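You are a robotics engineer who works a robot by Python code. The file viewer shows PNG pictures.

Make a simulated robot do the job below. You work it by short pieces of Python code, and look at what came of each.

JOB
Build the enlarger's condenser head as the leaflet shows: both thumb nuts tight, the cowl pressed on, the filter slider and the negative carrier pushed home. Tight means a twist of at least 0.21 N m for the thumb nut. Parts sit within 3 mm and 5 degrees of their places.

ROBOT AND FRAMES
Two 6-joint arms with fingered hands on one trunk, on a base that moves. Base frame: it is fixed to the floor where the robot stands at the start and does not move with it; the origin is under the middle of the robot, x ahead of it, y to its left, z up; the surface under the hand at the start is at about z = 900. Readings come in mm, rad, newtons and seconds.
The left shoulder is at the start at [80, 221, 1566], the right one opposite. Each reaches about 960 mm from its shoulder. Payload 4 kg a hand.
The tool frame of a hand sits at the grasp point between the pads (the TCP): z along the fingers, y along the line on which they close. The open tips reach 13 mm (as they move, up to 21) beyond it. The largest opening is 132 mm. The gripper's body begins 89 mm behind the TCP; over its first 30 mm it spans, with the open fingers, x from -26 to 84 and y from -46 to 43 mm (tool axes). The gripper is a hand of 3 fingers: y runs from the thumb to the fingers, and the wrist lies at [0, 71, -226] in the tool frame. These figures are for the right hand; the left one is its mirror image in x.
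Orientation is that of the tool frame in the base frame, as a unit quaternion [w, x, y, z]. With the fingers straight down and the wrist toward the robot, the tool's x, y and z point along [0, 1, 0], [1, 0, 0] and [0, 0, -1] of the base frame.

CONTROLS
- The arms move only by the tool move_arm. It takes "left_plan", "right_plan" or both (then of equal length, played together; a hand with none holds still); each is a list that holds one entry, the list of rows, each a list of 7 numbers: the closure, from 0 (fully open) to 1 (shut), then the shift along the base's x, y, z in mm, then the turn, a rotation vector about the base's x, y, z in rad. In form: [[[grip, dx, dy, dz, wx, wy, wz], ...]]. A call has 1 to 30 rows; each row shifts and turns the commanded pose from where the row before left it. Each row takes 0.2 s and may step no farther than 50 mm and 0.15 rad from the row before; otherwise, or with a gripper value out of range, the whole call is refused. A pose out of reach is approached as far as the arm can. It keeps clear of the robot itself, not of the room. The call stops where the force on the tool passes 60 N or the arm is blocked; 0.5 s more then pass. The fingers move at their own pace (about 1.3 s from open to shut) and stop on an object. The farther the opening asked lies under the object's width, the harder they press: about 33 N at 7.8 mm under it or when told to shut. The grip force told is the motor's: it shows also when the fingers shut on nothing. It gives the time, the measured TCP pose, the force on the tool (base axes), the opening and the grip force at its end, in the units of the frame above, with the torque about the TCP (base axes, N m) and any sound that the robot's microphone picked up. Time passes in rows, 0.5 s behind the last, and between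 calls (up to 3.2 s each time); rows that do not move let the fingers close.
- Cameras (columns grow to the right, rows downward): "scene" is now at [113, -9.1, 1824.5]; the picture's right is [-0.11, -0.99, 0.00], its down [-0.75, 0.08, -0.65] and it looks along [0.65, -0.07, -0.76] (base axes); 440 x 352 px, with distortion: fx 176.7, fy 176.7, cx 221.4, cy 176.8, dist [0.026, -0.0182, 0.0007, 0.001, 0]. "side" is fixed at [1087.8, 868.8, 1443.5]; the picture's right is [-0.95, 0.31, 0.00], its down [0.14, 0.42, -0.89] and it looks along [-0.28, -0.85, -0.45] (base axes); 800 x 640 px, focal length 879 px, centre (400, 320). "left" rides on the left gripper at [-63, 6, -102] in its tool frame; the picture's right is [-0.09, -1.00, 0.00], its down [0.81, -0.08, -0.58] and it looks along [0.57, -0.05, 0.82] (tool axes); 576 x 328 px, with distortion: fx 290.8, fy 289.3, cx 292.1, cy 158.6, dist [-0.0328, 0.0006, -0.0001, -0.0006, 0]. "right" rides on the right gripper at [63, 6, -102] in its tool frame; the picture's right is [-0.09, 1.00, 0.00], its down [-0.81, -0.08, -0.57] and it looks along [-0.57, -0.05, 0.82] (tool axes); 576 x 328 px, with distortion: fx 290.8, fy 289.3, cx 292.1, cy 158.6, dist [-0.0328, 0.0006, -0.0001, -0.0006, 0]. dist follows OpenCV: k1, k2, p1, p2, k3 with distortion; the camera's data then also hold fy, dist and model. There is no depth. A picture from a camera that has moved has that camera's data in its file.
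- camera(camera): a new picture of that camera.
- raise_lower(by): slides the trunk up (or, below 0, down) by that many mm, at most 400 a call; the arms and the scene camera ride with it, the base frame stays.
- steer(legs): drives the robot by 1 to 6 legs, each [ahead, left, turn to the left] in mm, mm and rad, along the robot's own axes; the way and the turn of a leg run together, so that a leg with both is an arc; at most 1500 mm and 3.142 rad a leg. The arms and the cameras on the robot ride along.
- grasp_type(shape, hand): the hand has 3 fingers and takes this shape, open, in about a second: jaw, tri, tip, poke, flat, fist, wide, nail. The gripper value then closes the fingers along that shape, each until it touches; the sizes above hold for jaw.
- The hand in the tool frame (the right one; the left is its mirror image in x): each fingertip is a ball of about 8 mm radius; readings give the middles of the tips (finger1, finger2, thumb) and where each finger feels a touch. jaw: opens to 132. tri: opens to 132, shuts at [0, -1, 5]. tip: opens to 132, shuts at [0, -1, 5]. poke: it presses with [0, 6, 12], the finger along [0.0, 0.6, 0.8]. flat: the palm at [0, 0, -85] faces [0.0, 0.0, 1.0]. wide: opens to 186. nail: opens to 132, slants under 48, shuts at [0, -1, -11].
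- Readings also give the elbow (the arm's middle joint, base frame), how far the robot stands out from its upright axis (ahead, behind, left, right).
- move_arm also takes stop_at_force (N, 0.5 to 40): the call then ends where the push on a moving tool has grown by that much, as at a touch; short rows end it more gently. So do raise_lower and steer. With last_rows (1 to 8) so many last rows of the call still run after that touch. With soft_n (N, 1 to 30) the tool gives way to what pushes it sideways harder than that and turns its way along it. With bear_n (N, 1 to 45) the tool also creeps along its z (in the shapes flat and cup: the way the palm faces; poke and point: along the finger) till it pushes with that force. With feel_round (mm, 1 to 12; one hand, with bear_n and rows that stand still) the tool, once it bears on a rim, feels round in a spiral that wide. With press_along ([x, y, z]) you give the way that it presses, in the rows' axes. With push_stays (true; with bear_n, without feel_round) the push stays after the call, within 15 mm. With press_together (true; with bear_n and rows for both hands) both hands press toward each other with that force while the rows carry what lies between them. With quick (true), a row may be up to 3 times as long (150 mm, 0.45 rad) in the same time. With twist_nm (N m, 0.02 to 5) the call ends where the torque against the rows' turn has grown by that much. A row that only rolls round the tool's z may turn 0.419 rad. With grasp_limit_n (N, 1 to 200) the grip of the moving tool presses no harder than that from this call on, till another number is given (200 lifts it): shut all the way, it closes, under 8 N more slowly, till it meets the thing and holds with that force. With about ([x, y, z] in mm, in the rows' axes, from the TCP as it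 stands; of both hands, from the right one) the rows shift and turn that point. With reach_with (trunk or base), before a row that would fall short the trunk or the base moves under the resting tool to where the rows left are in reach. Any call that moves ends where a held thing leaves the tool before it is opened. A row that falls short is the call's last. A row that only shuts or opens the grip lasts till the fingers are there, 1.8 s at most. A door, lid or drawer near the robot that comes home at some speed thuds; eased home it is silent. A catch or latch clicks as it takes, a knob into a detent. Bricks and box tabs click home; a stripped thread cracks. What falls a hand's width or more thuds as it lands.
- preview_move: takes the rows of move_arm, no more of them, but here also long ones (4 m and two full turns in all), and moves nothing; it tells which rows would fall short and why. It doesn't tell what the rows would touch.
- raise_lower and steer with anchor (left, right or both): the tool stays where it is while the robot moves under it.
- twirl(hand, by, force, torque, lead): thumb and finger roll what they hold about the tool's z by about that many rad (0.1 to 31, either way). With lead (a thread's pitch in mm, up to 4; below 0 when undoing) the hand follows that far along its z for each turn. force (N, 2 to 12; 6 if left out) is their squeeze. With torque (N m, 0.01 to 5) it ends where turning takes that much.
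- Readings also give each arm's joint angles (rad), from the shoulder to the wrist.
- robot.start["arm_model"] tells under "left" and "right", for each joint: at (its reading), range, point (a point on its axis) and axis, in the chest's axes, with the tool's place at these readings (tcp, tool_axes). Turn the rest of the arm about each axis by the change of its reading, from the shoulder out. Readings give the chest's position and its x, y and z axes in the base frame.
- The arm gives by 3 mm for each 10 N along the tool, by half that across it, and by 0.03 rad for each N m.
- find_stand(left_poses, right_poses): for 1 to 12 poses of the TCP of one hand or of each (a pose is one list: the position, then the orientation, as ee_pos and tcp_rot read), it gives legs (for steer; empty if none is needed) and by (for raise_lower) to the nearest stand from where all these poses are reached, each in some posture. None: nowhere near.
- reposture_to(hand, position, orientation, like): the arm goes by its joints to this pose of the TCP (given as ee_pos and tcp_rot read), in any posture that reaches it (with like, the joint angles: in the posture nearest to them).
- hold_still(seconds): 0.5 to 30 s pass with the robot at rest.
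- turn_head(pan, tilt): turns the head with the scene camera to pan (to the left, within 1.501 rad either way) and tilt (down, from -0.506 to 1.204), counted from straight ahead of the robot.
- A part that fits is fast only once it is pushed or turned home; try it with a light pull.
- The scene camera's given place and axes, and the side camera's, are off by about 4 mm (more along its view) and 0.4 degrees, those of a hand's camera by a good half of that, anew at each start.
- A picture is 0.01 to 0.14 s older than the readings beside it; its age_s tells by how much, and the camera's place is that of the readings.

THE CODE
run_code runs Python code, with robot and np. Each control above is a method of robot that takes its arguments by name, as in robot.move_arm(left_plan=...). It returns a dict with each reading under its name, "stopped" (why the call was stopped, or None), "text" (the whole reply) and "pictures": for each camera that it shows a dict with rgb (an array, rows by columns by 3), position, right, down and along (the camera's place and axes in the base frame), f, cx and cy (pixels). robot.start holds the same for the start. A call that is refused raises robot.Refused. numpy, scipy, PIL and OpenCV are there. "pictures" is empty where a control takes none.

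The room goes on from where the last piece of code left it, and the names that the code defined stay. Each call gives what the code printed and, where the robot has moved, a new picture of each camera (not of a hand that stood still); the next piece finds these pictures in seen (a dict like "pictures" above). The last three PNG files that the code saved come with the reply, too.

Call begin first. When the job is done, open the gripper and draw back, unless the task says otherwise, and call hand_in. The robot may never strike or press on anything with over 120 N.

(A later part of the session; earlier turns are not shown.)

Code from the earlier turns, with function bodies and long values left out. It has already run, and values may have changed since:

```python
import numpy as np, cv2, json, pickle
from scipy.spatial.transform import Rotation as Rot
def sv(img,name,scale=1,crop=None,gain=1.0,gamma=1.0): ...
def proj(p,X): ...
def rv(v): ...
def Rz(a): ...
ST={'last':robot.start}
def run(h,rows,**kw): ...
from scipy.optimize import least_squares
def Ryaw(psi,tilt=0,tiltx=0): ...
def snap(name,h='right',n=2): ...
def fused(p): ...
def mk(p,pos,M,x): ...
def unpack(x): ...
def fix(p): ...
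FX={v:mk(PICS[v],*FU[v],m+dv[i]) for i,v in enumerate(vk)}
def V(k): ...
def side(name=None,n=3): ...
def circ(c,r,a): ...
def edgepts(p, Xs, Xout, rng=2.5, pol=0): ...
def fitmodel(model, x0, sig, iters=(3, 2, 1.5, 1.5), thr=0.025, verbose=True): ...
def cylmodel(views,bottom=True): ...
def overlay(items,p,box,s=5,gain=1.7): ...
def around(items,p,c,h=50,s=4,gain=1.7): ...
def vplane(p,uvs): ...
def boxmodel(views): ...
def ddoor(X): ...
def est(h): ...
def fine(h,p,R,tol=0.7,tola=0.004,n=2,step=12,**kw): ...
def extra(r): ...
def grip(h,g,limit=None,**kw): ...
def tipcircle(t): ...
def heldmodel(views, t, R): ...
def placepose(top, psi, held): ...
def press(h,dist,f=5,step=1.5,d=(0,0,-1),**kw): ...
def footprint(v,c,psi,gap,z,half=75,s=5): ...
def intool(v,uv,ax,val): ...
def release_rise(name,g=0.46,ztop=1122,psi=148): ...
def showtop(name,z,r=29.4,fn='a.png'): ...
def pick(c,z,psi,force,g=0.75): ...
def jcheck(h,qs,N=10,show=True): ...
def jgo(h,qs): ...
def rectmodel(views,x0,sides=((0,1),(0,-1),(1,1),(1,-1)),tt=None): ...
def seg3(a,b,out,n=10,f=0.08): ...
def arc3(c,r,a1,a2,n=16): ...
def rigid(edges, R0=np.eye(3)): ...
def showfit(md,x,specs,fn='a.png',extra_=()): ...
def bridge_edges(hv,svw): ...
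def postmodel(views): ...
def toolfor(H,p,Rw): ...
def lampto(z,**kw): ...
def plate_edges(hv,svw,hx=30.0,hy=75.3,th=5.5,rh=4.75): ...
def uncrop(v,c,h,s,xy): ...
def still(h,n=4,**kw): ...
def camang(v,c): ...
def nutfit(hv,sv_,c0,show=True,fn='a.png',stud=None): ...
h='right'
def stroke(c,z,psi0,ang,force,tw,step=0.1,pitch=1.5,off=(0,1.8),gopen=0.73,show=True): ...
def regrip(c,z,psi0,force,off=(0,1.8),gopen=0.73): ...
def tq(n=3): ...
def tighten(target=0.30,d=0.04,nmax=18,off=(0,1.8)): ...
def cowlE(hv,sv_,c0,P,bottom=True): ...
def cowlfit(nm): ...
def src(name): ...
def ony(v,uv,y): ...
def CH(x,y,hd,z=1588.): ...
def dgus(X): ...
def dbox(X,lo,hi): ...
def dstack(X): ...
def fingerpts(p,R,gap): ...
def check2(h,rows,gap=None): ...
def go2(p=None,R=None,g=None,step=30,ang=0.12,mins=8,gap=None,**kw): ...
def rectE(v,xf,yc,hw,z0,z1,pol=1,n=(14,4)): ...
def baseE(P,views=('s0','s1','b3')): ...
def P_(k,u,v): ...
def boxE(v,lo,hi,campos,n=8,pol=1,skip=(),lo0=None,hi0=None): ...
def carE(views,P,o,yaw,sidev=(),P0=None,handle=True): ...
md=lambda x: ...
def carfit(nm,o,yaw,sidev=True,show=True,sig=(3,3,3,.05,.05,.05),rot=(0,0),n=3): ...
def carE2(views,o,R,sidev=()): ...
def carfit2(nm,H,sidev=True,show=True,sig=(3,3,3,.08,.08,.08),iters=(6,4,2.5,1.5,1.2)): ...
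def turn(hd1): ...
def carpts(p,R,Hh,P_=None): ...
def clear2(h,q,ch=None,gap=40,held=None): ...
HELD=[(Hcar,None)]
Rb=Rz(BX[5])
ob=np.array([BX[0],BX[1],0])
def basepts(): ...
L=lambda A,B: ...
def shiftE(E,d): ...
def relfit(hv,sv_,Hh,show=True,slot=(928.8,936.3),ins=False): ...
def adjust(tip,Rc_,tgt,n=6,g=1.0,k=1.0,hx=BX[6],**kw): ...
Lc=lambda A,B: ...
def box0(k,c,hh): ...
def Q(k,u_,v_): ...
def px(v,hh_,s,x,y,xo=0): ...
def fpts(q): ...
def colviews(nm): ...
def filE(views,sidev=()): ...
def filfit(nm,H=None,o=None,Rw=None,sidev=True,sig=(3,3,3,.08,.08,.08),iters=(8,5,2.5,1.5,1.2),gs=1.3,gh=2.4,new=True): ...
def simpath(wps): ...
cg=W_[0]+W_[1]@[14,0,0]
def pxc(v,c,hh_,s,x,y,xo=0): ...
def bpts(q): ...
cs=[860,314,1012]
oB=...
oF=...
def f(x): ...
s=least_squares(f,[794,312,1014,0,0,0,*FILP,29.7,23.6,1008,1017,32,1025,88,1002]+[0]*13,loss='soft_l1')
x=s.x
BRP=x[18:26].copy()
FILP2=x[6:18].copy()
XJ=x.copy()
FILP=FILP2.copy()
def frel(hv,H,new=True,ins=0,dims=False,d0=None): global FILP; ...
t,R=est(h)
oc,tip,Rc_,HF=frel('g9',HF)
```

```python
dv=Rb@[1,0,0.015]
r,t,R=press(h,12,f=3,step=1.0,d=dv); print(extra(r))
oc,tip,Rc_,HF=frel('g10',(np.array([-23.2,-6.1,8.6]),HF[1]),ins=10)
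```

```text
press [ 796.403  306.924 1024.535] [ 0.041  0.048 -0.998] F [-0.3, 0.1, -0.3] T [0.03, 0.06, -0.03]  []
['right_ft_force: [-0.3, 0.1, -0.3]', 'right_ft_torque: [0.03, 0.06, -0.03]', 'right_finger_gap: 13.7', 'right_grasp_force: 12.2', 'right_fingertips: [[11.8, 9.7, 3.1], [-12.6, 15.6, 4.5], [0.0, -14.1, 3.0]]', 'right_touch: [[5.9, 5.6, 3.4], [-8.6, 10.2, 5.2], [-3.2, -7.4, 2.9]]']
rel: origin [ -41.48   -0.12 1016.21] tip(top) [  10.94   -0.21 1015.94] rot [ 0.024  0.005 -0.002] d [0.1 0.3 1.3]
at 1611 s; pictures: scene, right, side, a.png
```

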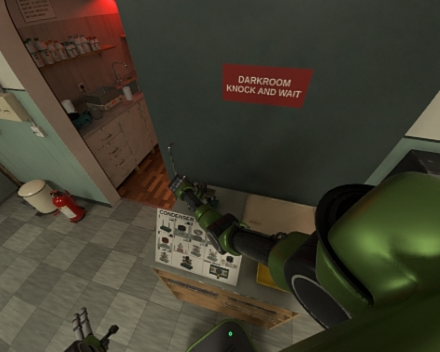

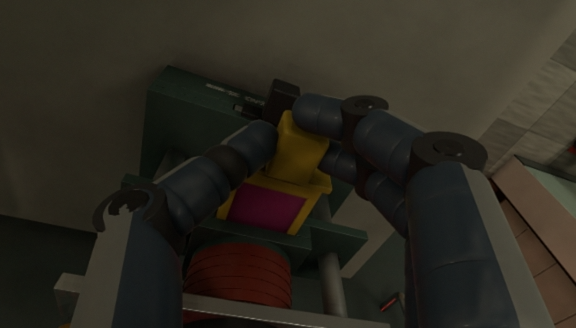

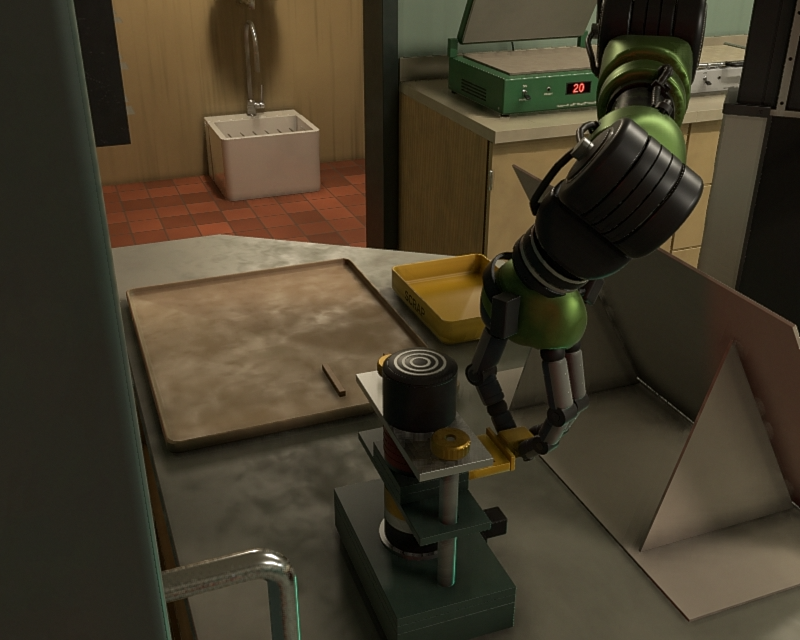

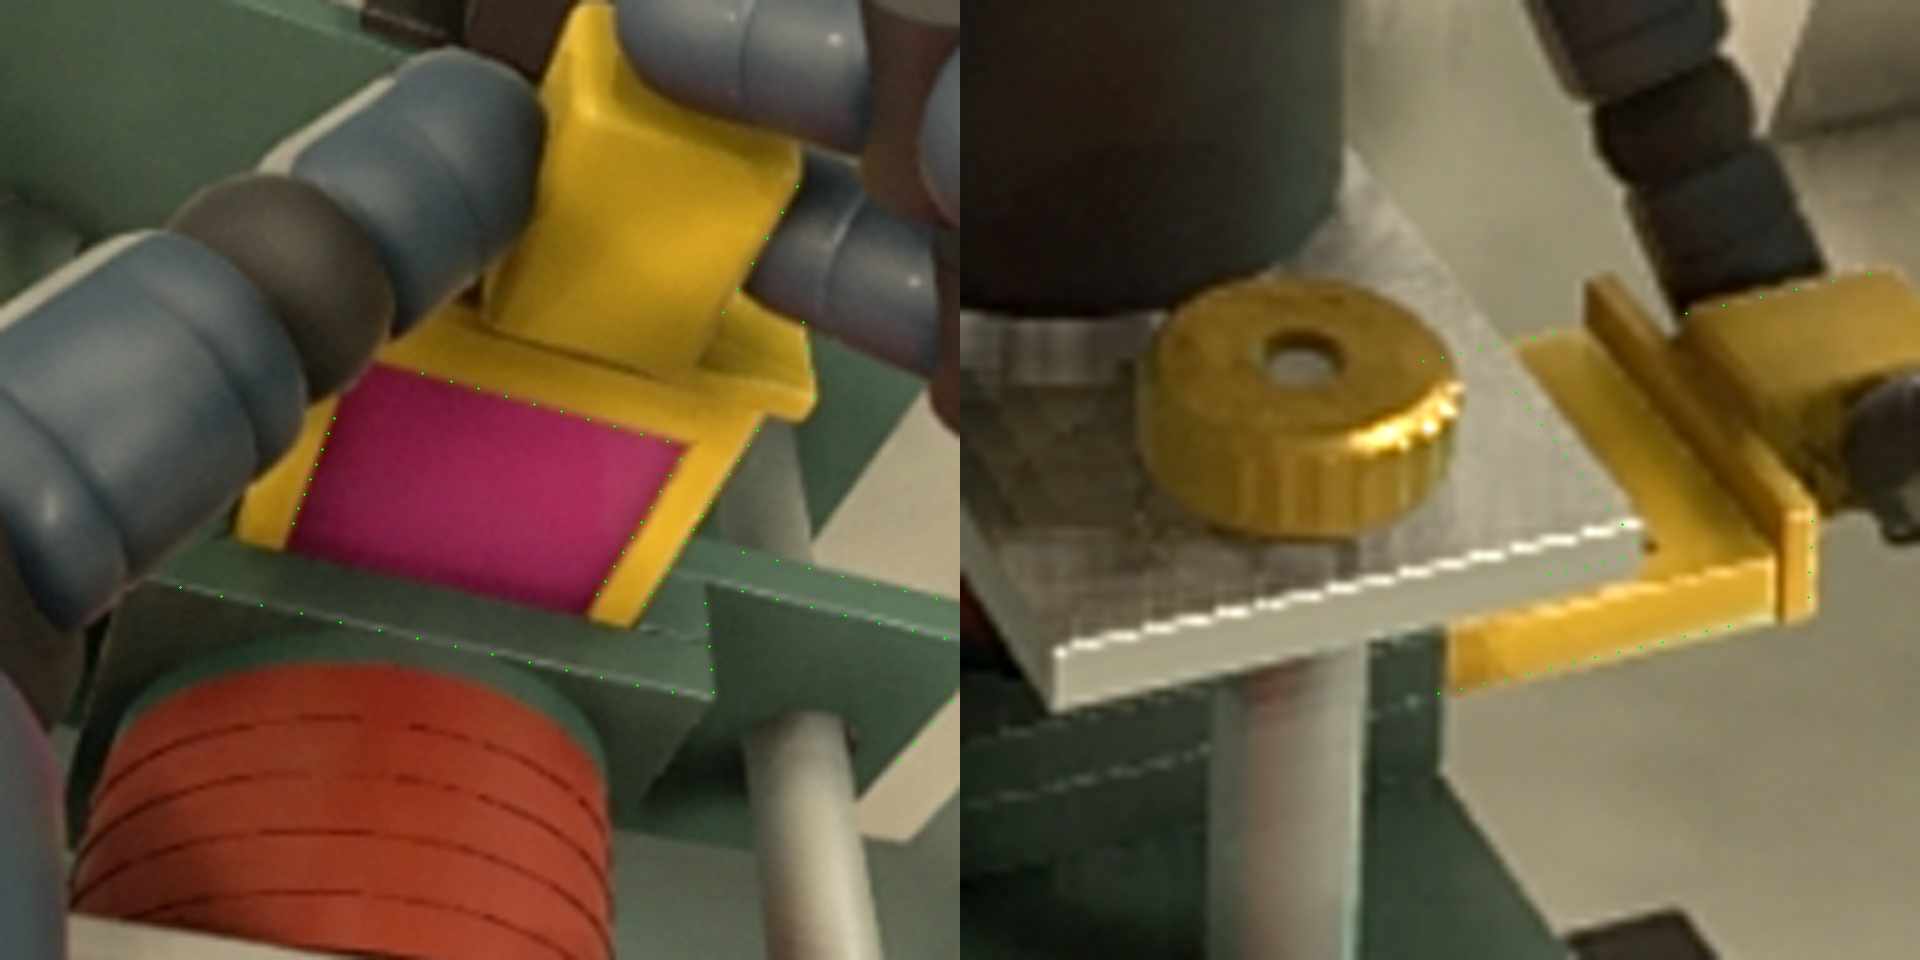

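```python
HELD[0]=None
dv=Rb@[1,0,0.0]
for D_ in (15,20,24,28):
    print(D_,check2(h,[[1,*(dv*D_/4),0,0,0]]*4,18))
r,t,R=press(h,20,f=3,step=1.0,d=dv); print(extra(r))
FX.pop('g11',None); snap('g11',n=3); side('g11s',3)
sv(np.hstack([around([],V('g11'),[850,314,1020],120,4,2.8),around([],V('g11s'),[840,310,1060],96,5,2.2)]),'a.png')
```

```text
15 {'leaf': 54, 'gus': 107, 'stack': 13, 'door': 253, 'jm': np.float64(0.25), 'err': np.float64(0.0)}
20 {'leaf': 55, 'gus': 108, 'stack': 8, 'door': 248, 'jm': np.float64(0.25), 'err': np.float64(0.0)}
24 {'leaf': 56, 'gus': 109, 'stack': 5, 'door': 244, 'jm': np.float64(0.26), 'err': np.float64(0.0)}
28 {'leaf': 57, 'gus': 110, 'stack': 1, 'door': 240, 'jm': np.float64(0.26), 'err': np.float64(0.0)}
press [ 816.782  305.839 1023.493] [ 0.042  0.047 -0.998] F [-0.6, 1.4, -0.6] T [0.01, 0.02, 0.01]  []
['right_ft_force: [-0.6, 1.4, -0.6]', 'right_ft_torque: [0.01, 0.02, 0.01]', 'right_finger_gap: 13.7', 'right_grasp_force: 11.9', 'right_fingertips: [[11.8, 9.7, 3.1], [-12.6, 15.6, 4.5], [0.2, -13.2, 3.6]]', 'right_touch: [[4.3, 6.1, 4.0], [-8.8, 11.5, 4.8], [-3.0, -8.0, 3.2]]']
at 1616 s; pictures: scene, right, side, a.png
```

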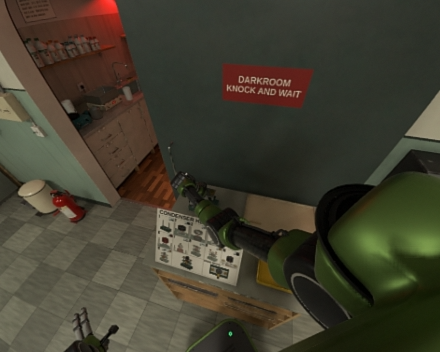

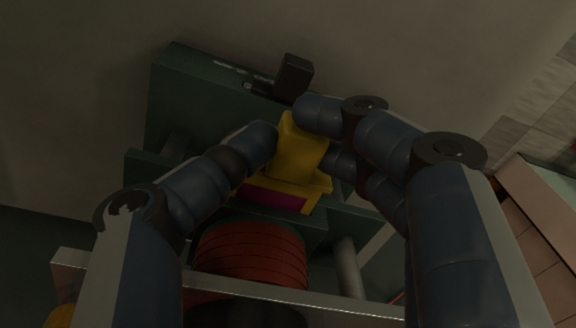

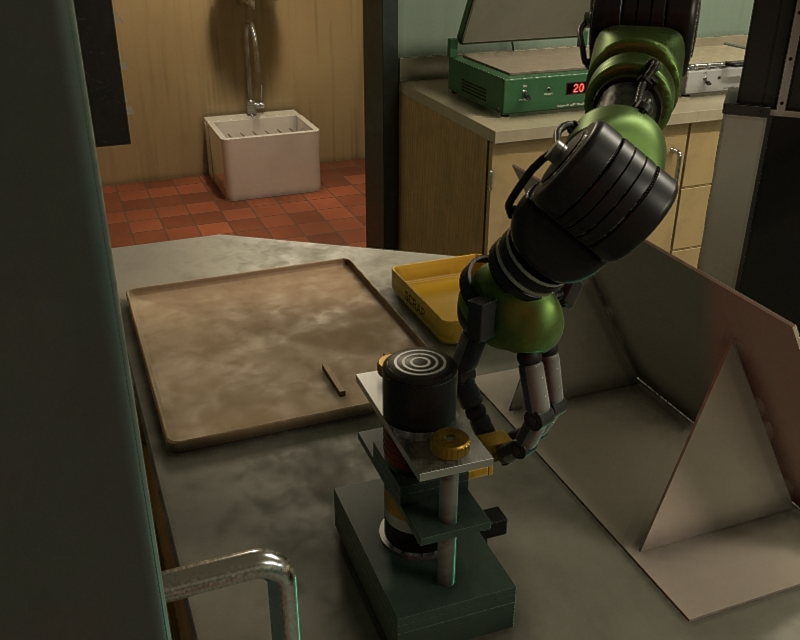

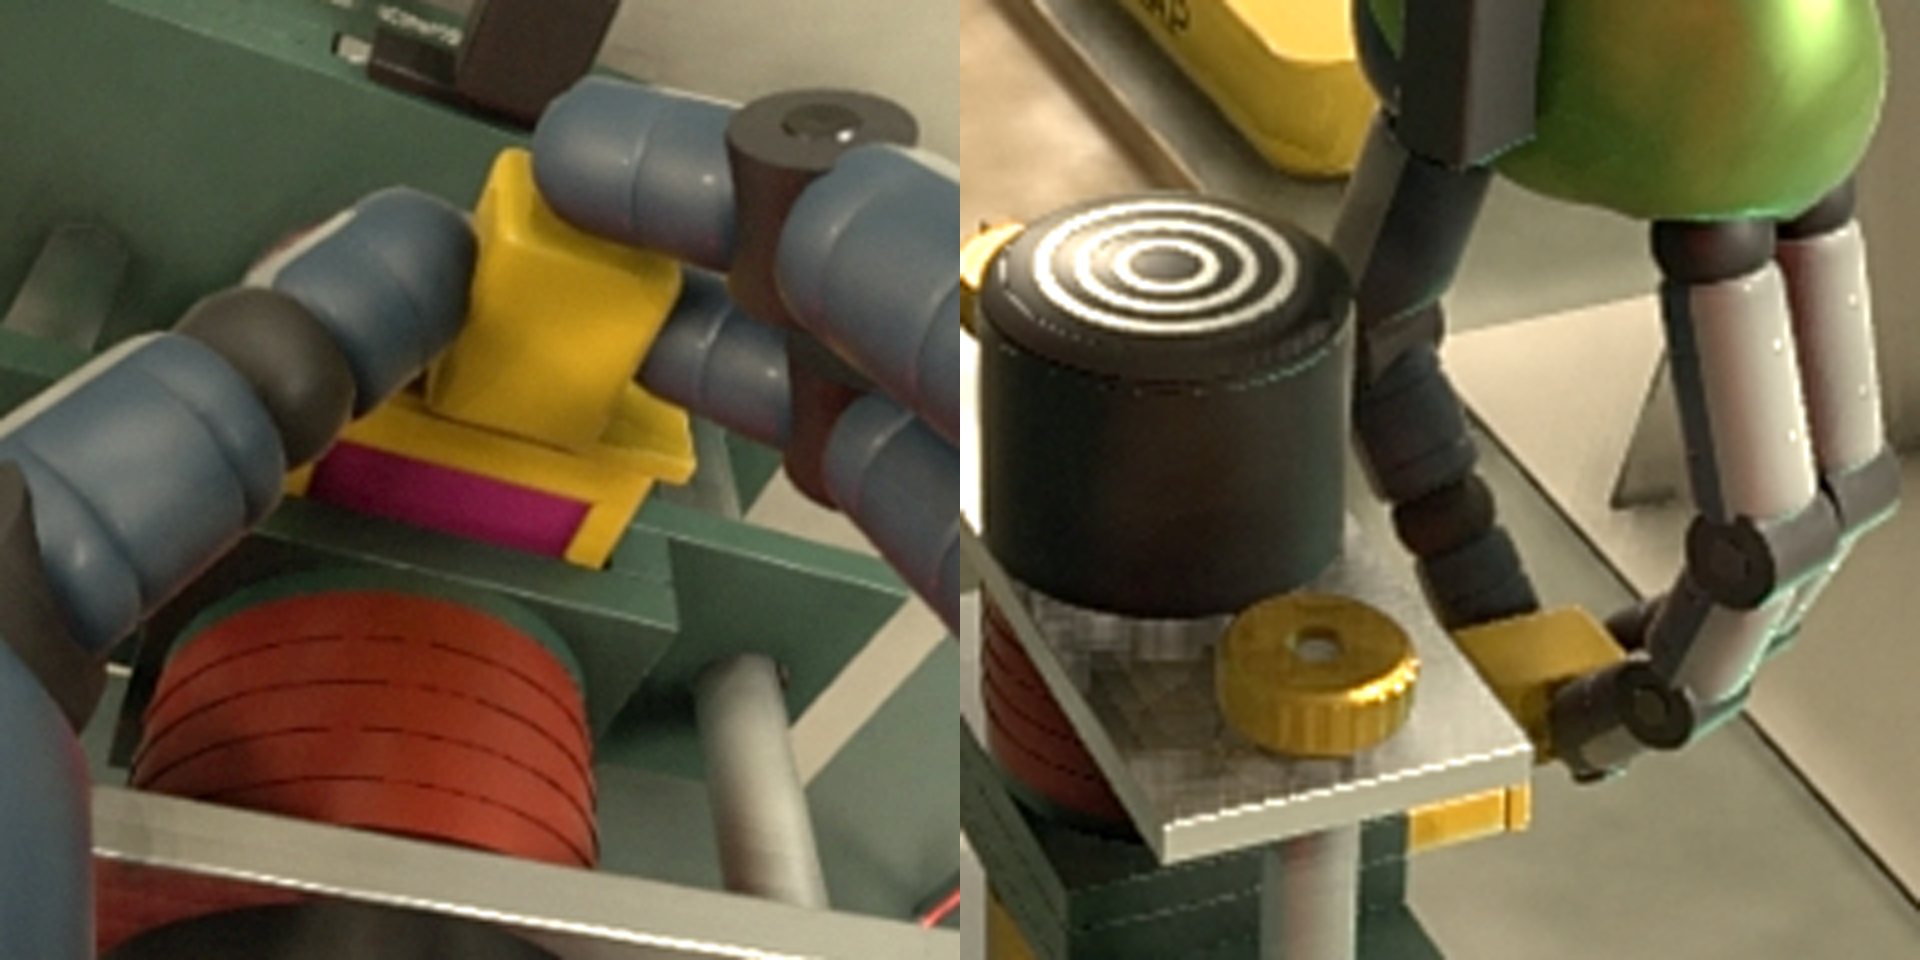

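```python
bk=Rb@[-1,0,0]
rows=[[0.86,0,0,0,0,0,0]]*2+[[0.83,*map(float,bk*1.0),0,0,0],[0.81,*map(float,bk*1.5),0,0,0],[0.80,*map(float,bk*1.5),0,0,0],[0.80,0,0,0,0,0,0],[0.80,0,0,0,0,0,0]]
r=run(h,rows); print(extra(r))
FX.pop('g12',None); snap('g12',n=3); side('g12s',3)
sv(np.hstack([around([],V('g12'),[850,314,1020],120,4,2.8),around([],V('g12s'),[840,310,1030],60,8,2.2)]),'a.png')
```

```text
['right_ft_force: [0.4, -0.4, 0.2]', 'right_mean force: [-0.21, 0.04, 0.41]', 'right_ft_torque: [-0.02, -0.02, -0.02]', 'right_finger_gap: 26.4', 'right_grasp_force: 0.1', 'right_fingertips: [[11.7, 20.7, 5.0], [-12.1, 21.2, 4.9], [-0.6, -22.2, 3.6]]']
at 1618 s; pictures: scene, right, side, a.png
```

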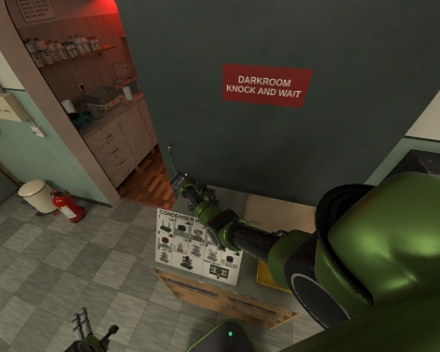

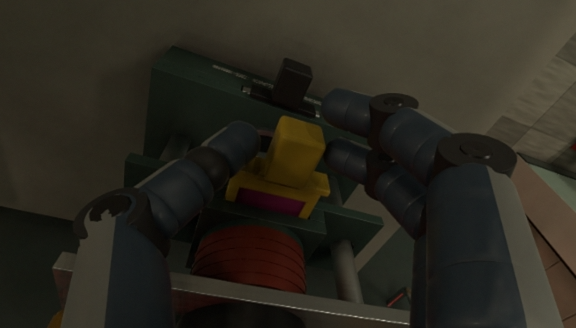

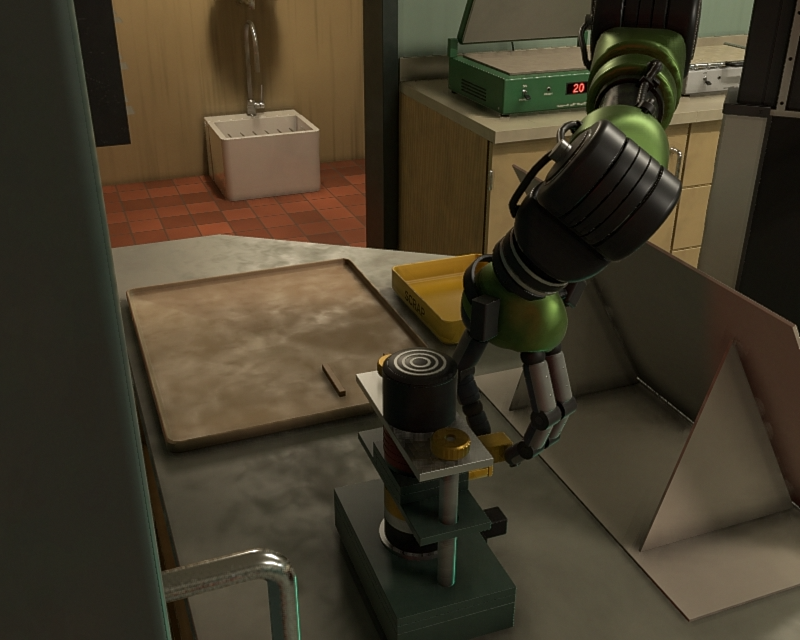

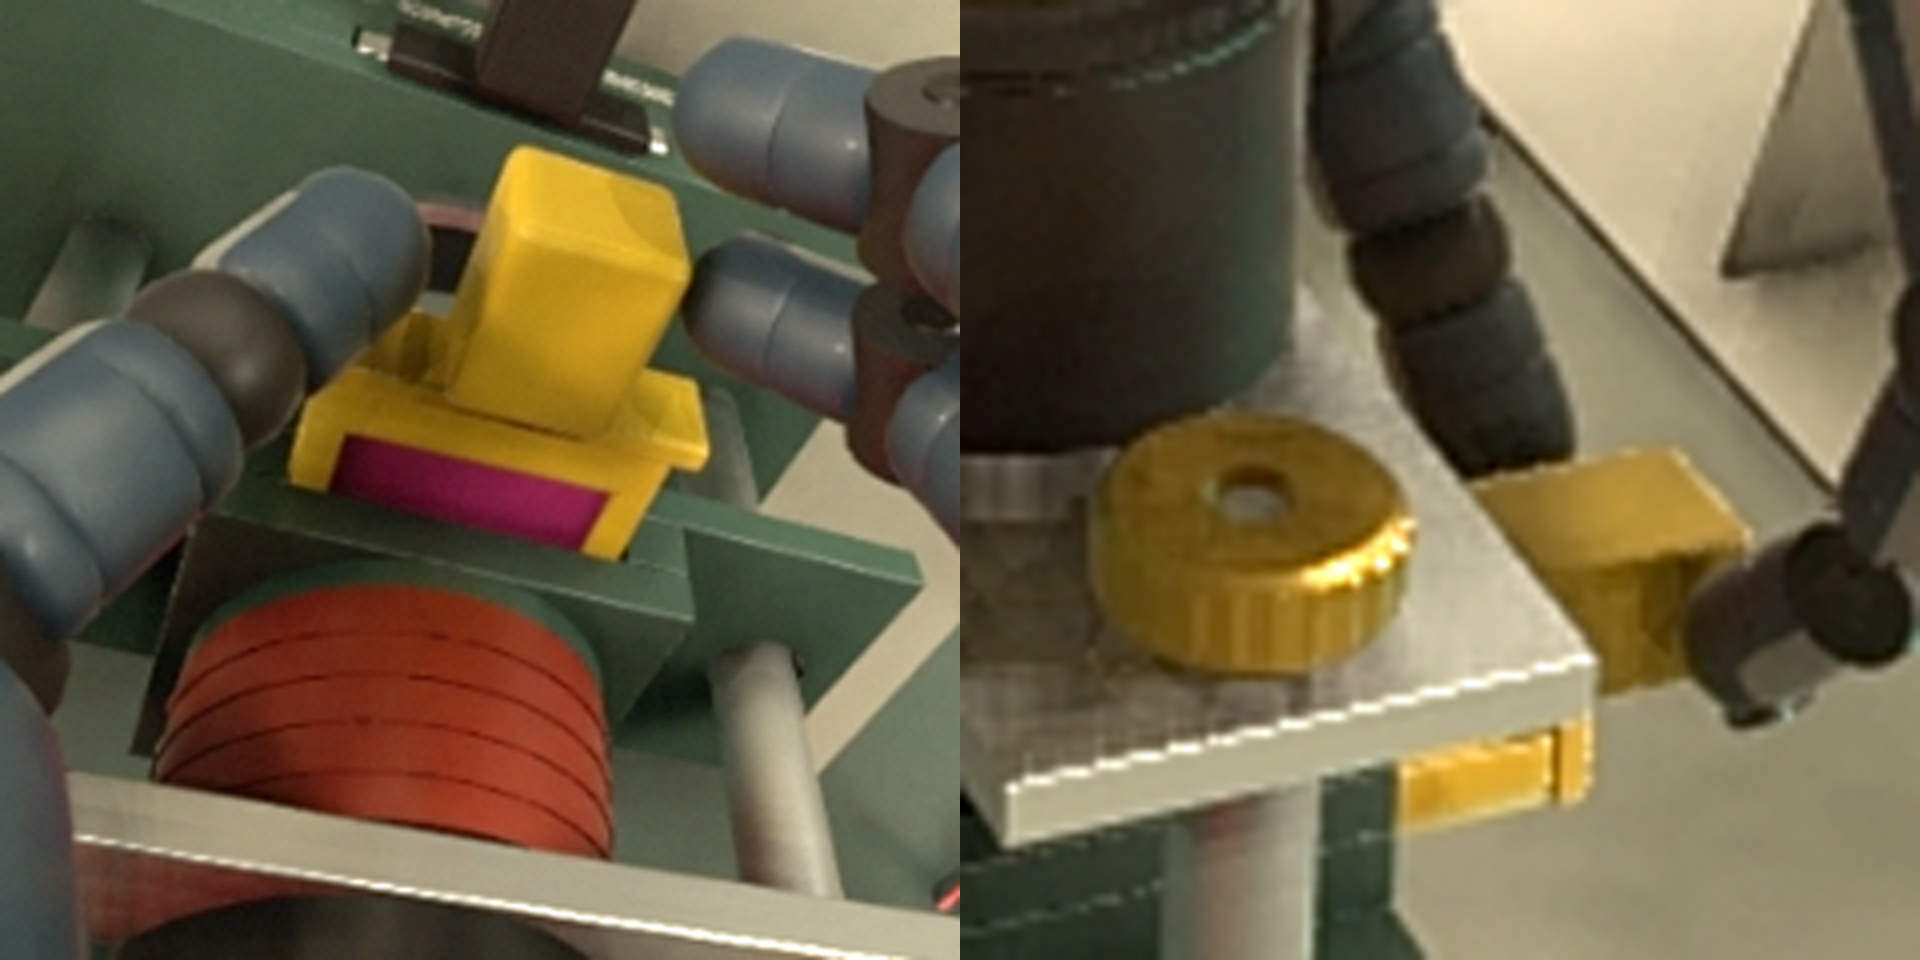

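```python
t,R=est(h)
r=go2(t+Rb@[-30,0,0],R,g=0.8,step=3,gap=27,stop_at_force=2.5)
for ps,tl in ((92,0),(100,0),(100,0.04)):
    Rp=rv([0,-tl,0])@Ryaw(ps); off=Rp@[-12,4,3.5]
    A_=ob+Rb@[-BRP[0]-21-29.2-8-7,0,1011.8]-off; B_=ob+Rb@[-BRP[0]-29.2-8,0,1011.8]-off
    print(ps,tl,Rp[:,2].round(3)); simpath([(A_,Rp),(B_,Rp)])
```

```text
{'leaf': 38, 'gus': 91, 'stack': 15, 'door': 257, 'jm': np.float64(0.21), 'err': np.float64(0.0)}
right t 1620.2 pos [ 780.9  305.4 1024.8] z [ 0.044  0.046 -0.998] y [-0.485  0.874  0.019] F [0.4, -0.7, 0.6] T [0.03, 0.0, 0.03] gap 26.4 gf 0.0 stop None {}
92 0 [ 0.  0. -1.]
[ 784.  307. 1015.] {'leaf': 36, 'gus': 74, 'stack': 31, 'door': 264} 0.14 0.0
[ 812.  308. 1015.] {'leaf': 52, 'gus': 86, 'stack': 10, 'door': 244} 0.18 8.9
100 0 [ 0.  0. -1.]
[ 785.  306. 1015.] {'leaf': 37, 'gus': 80, 'stack': 30, 'door': 274} 0.16 0.0
[ 813.  307. 1015.] {'leaf': 55, 'gus': 91, 'stack': 6, 'door': 249} 0.18 4.5
100 0.04 [ 0.04   0.    -0.999]
[ 785.  306. 1015.] {'leaf': 37, 'gus': 75, 'stack': 34, 'door': 280} 0.15 0.0
[ 813.  307. 1015.] {'leaf': 53, 'gus': 87, 'stack': 8, 'door': 253} 0.18 1.7
at 1620 s; pictures: scene, right, side
```

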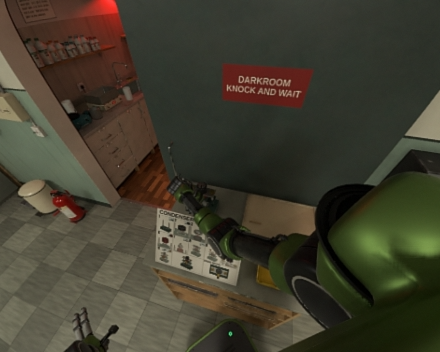

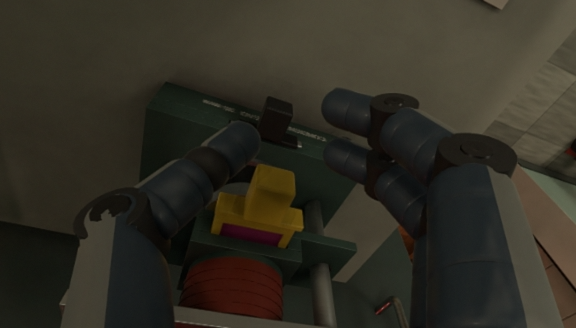

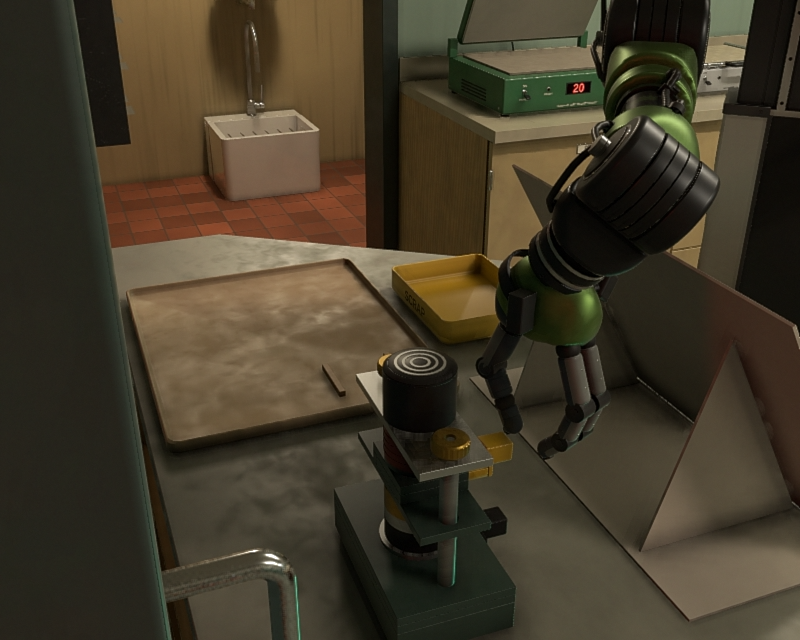

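```python
for ps,tl,tx in ((98,0.08,0.04),(98,0.1,0.06),(104,0.1,0.06)):
    Rp=rv([tx,-tl,0])@Ryaw(ps); off=Rp@[-12,4,3.5]
    A_=ob+Rb@[-BRP[0]-21-29.2-8-7,0,1011.8]-off; B_=ob+Rb@[-BRP[0]-29.2-8+4,0,1011.8]-off
    print(ps,tl,Rp[:,2].round(3)); simpath([(A_,Rp),(B_,Rp)])
```

```text
98 0.08 [ 0.08   0.04  -0.996]
[ 785.  306. 1014.] {'leaf': 36, 'gus': 71, 'stack': 39, 'door': 285} 0.13 0.0
[ 817.  307. 1014.] {'leaf': 52, 'gus': 84, 'stack': 8, 'door': 253} 0.18 0.0
98 0.1 [ 0.1    0.06  -0.993]
[ 785.  306. 1014.] {'leaf': 36, 'gus': 70, 'stack': 41, 'door': 285} 0.13 0.0
[ 817.  307. 1014.] {'leaf': 52, 'gus': 83, 'stack': 10, 'door': 255} 0.18 0.0
104 0.1 [ 0.1    0.06  -0.993]
[ 785.  305. 1014.] {'leaf': 37, 'gus': 75, 'stack': 41, 'door': 285} 0.16 0.0
[ 817.  306. 1014.] {'leaf': 53, 'gus': 88, 'stack': 10, 'door': 255} 0.2 0.0
at 1620 s; pictures: none, as the robot has not moved
```

```python
Rp=rv([0.06,-0.1,0])@Ryaw(98)
t,R=est(h); r=go2([781,305,1018],Rp,g=0.8,step=3,ang=0.05,gap=27,stop_at_force=2.5)
r=grip(h,1.0,12); tt=np.array(ST['last'][h+'_fingertips']); off=Rp@tt[1]
A_=ob+Rb@[-BRP[0]-21-29.2-8-7,0,1012]-off
fine(h,A_,Rp,tol=0.6,step=3,stop_at_force=2.5)
t,R=est(h); print('tips',((tt@R.T+t-ob)@Rb+[BRP[0],0,0]).round(1))
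FX.pop('g13',None); snap('g13',n=3); side('g13s',3)
sv(np.hstack([around([],V('g13'),[825,314,1020],120,4,2.8),around([],V('g13s'),[820,310,1030],60,8,2.2)]),'a.png')
```

```text
{'leaf': 32, 'gus': 69, 'stack': 42, 'door': 285, 'jm': np.float64(0.1), 'err': np.float64(0.0)}
right t 1622.3 pos [ 782.4  305.3 1017.9] z [ 0.098  0.055 -0.994] y [-0.146  0.988  0.04 ] F [0.5, -0.9, -0.5] T [0.02, -0.01, -0.06] gap 26.4 gf 0.0 stop None {}
['right_ft_force: [0.4, 0.6, -1.1]', 'right_mean force: [-0.11, 0.13, 0.03]', 'right_ft_torque: [0.0, -0.04, -0.03]', 'right_finger_gap: 0.1', 'right_grasp_force: 12.1', 'right_fingertips: [[12.5, 3.4, 5.3], [-12.8, 3.1, 3.3], [-0.6, -3.2, 1.7]]']
fine [ 783.704  306.757 1012.927] err [-0.036 -0.155 -0.838] ang mrad [ 4.54  -2.287 -4.014] F [-0.4, 0.2, -1.0]
tips [[ -90.1   -2.2 1006.5]
 [ -65.2   -0.2 1011.2]
 [ -76.8   -7.7 1011.1]]
at 1626 s; pictures: scene, right, side, a.png
```

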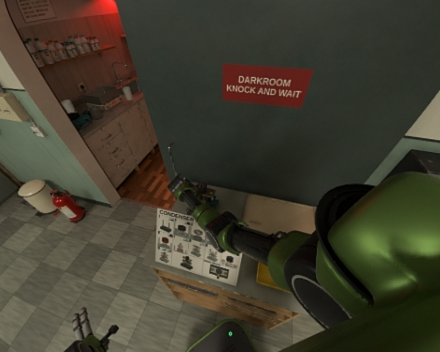

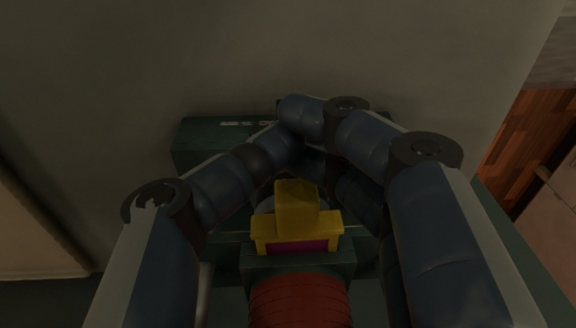

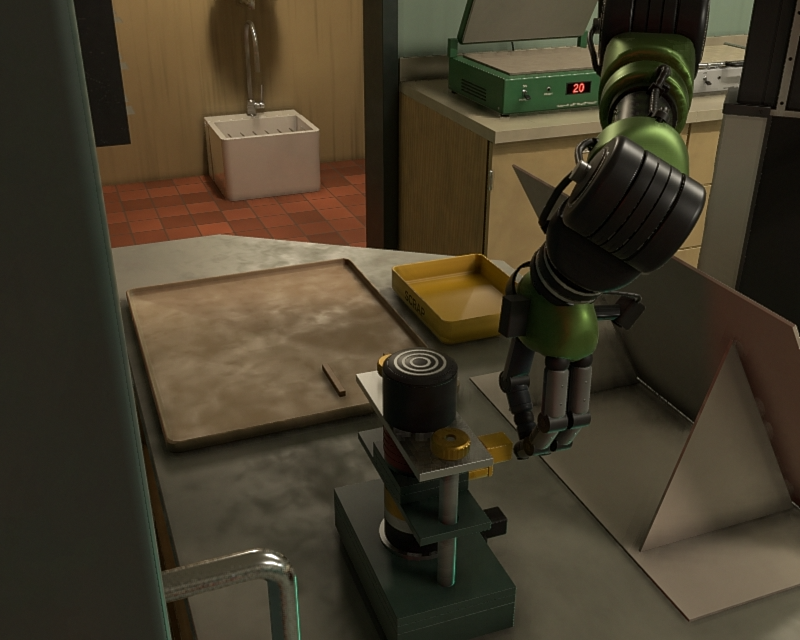

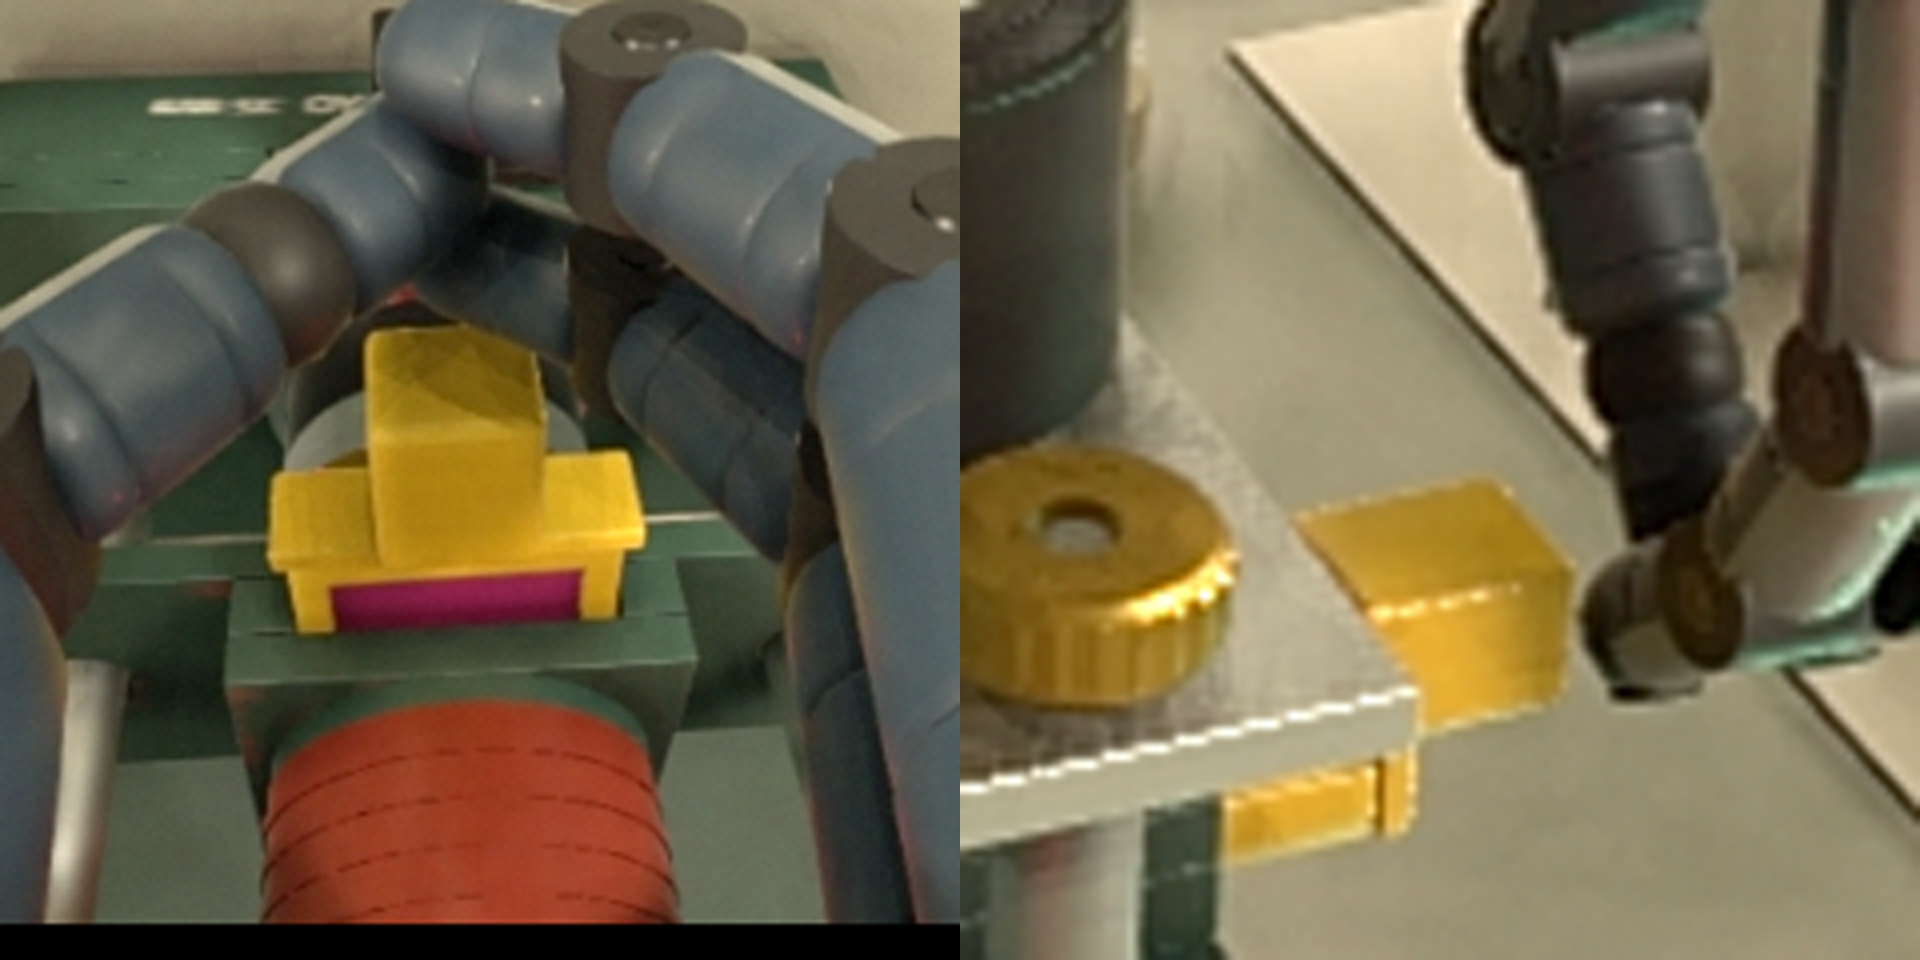

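```python
dv=Rb@[1,0,0.07]
r,t,R=press(h,22,f=4,step=1.0,d=dv); print(extra(r))
tt=np.array(ST['last'][h+'_fingertips']); print('tips',((tt@R.T+t-ob)@Rb+[BRP[0],0,0]).round(1))
FX.pop('g14',None); snap('g14',n=3); side('g14s',3)
sv(np.hstack([around([],V('g14'),[840,314,1020],96,5,2.8),around([],V('g14s'),[840,310,1060],96,5,2.2)]),'a.png')
```

```text
press [ 804.762  307.242 1015.221] [ 0.104  0.063 -0.993] F [-0.3, 0.0, 0.3] T [-0.02, -0.02, 0.01]  []
['right_ft_force: [-0.3, 0.0, 0.3]', 'right_ft_torque: [-0.02, -0.02, 0.01]', 'right_finger_gap: 0.1', 'right_grasp_force: 12.2', 'right_fingertips: [[12.5, 3.4, 5.3], [-12.8, 3.1, 3.3], [-0.6, -3.2, 1.7]]']
tips [[ -69.    -2.5 1008.7]
 [ -44.2   -0.4 1013.5]
 [ -55.7   -8.  1013.4]]
at 1631 s; pictures: scene, right, side, a.png
```

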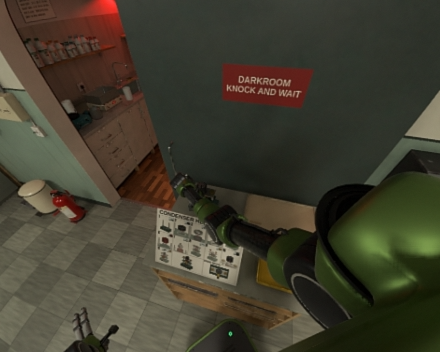

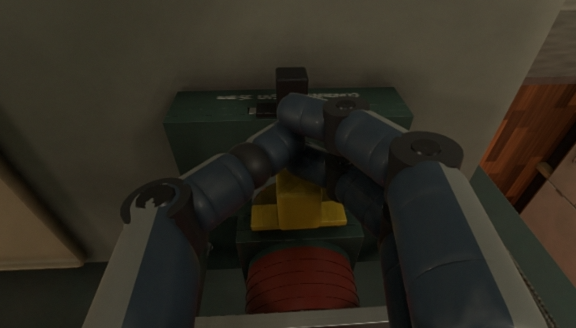

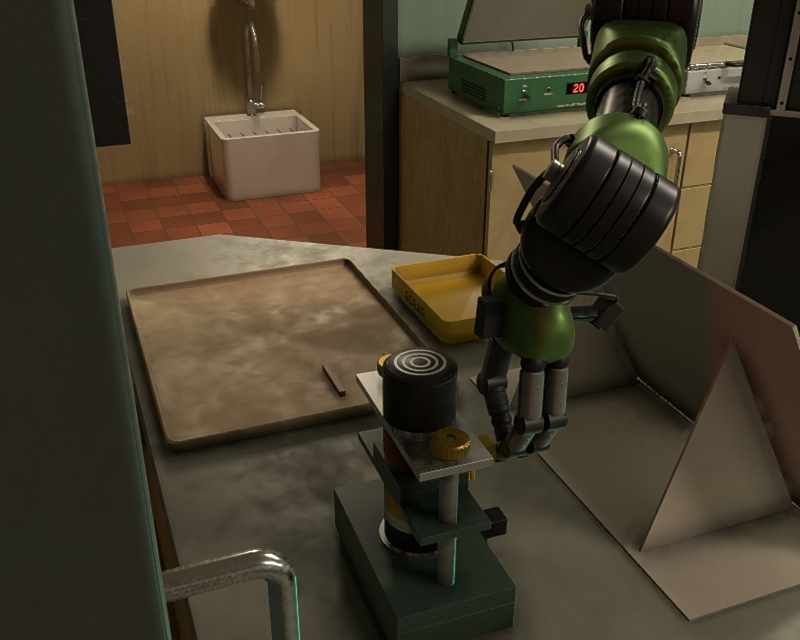

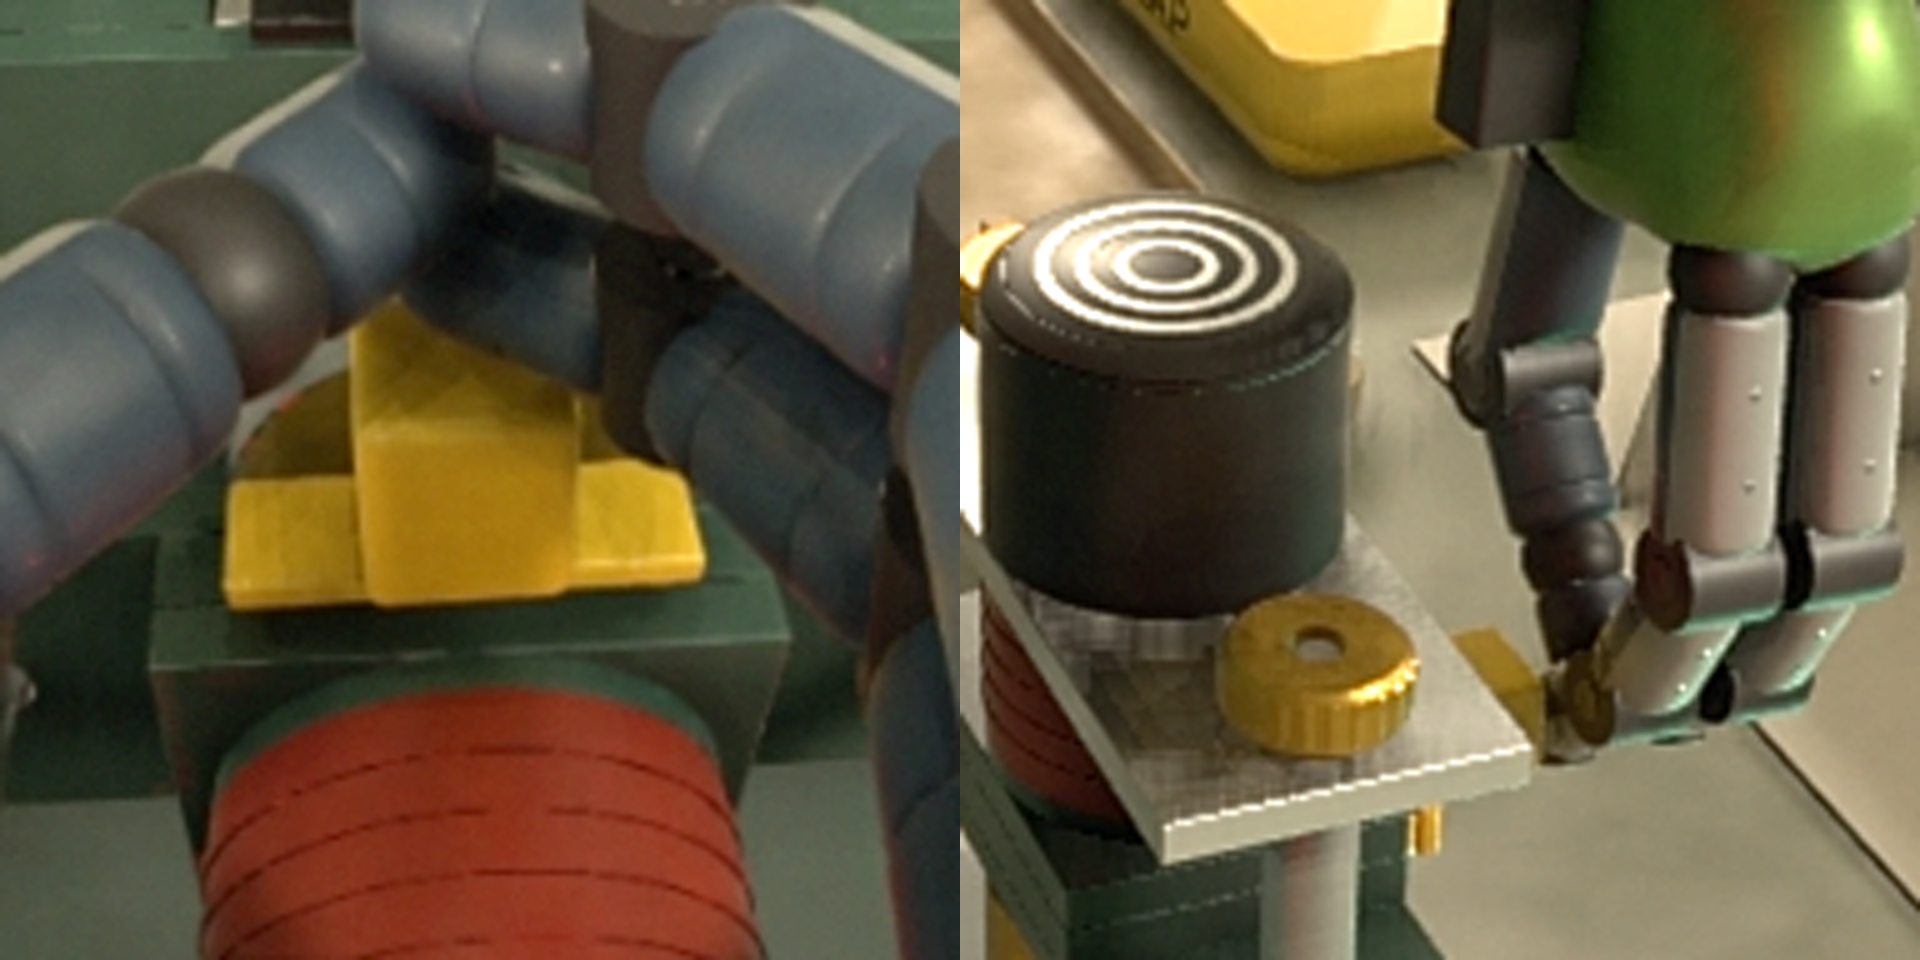

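```python
dv=Rb@[1,0,0.0]
def stackshift(a_,b_):
    out=[]
    for c in ([905,315,1100],[900,385,1065],[935,400,920]):
        u,v=np.round(proj(V(a_),np.array(c,float))).astype(int).ravel()
        A=cv2.cvtColor(V(a_)['rgb'][v-22:v+22,u-26:u+18],cv2.COLOR_RGB2GRAY).astype(np.float32); B=cv2.cvtColor(V(b_)['rgb'][v-22:v+22,u-26:u+18],cv2.COLOR_RGB2GRAY).astype(np.float32)
        try: cc,M=cv2.findTransformECC(A,B,np.eye(2,3,dtype=np.float32),cv2.MOTION_TRANSLATION); out.append(M[:,2].round(2))
        except Exception as e: out.append(None)
    return out
r,t,R=press(h,10,f=4.5,step=0.5,d=dv); print(extra(r)); print(still(h,4))
tt=np.array(ST['last'][h+'_fingertips']); print('tips',((tt@R.T+t-ob)@Rb+[BRP[0],0,0]).round(1))
FX.pop('g15',None); snap('g15',n=3); side('g15s',3); print('stack px shift',stackshift('g14s','g15s'))
sv(np.hstack([around([],V('g15'),[840,314,1020],96,5,2.8),around([],V('g15s'),[850,320,1030],60,8,2.2)]),'a.png')
```

```text
press [ 813.801  308.367 1016.221] [ 0.103  0.063 -0.993] F [-4.5, 0.5, 0.3] T [-0.01, 0.0, 0.02]  []
['right_ft_force: [-4.5, 0.5, 0.3]', 'right_ft_torque: [-0.01, 0.0, 0.02]', 'right_finger_gap: 0.1', 'right_grasp_force: 12.2', 'right_fingertips: [[12.5, 3.4, 5.3], [-12.8, 3.1, 3.3], [-0.6, -3.2, 1.7]]', 'right_touch: [-, [-11.6, 2.2, 4.7], -]']
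(array([-4.55, -0.46,  0.1 ]), array([0.04, 0.  , 0.04]))
tips [[ -59.9   -1.7 1009.7]
 [ -35.1    0.4 1014.5]
 [ -46.7   -7.2 1014.4]]
stack px shift [array([-0.01,  0.  ], dtype=float32), array([-0.28,  0.2 ], dtype=float32), array([0.05, 0.27], dtype=float32)]
at 1636 s; pictures: scene, right, side, a.png
```

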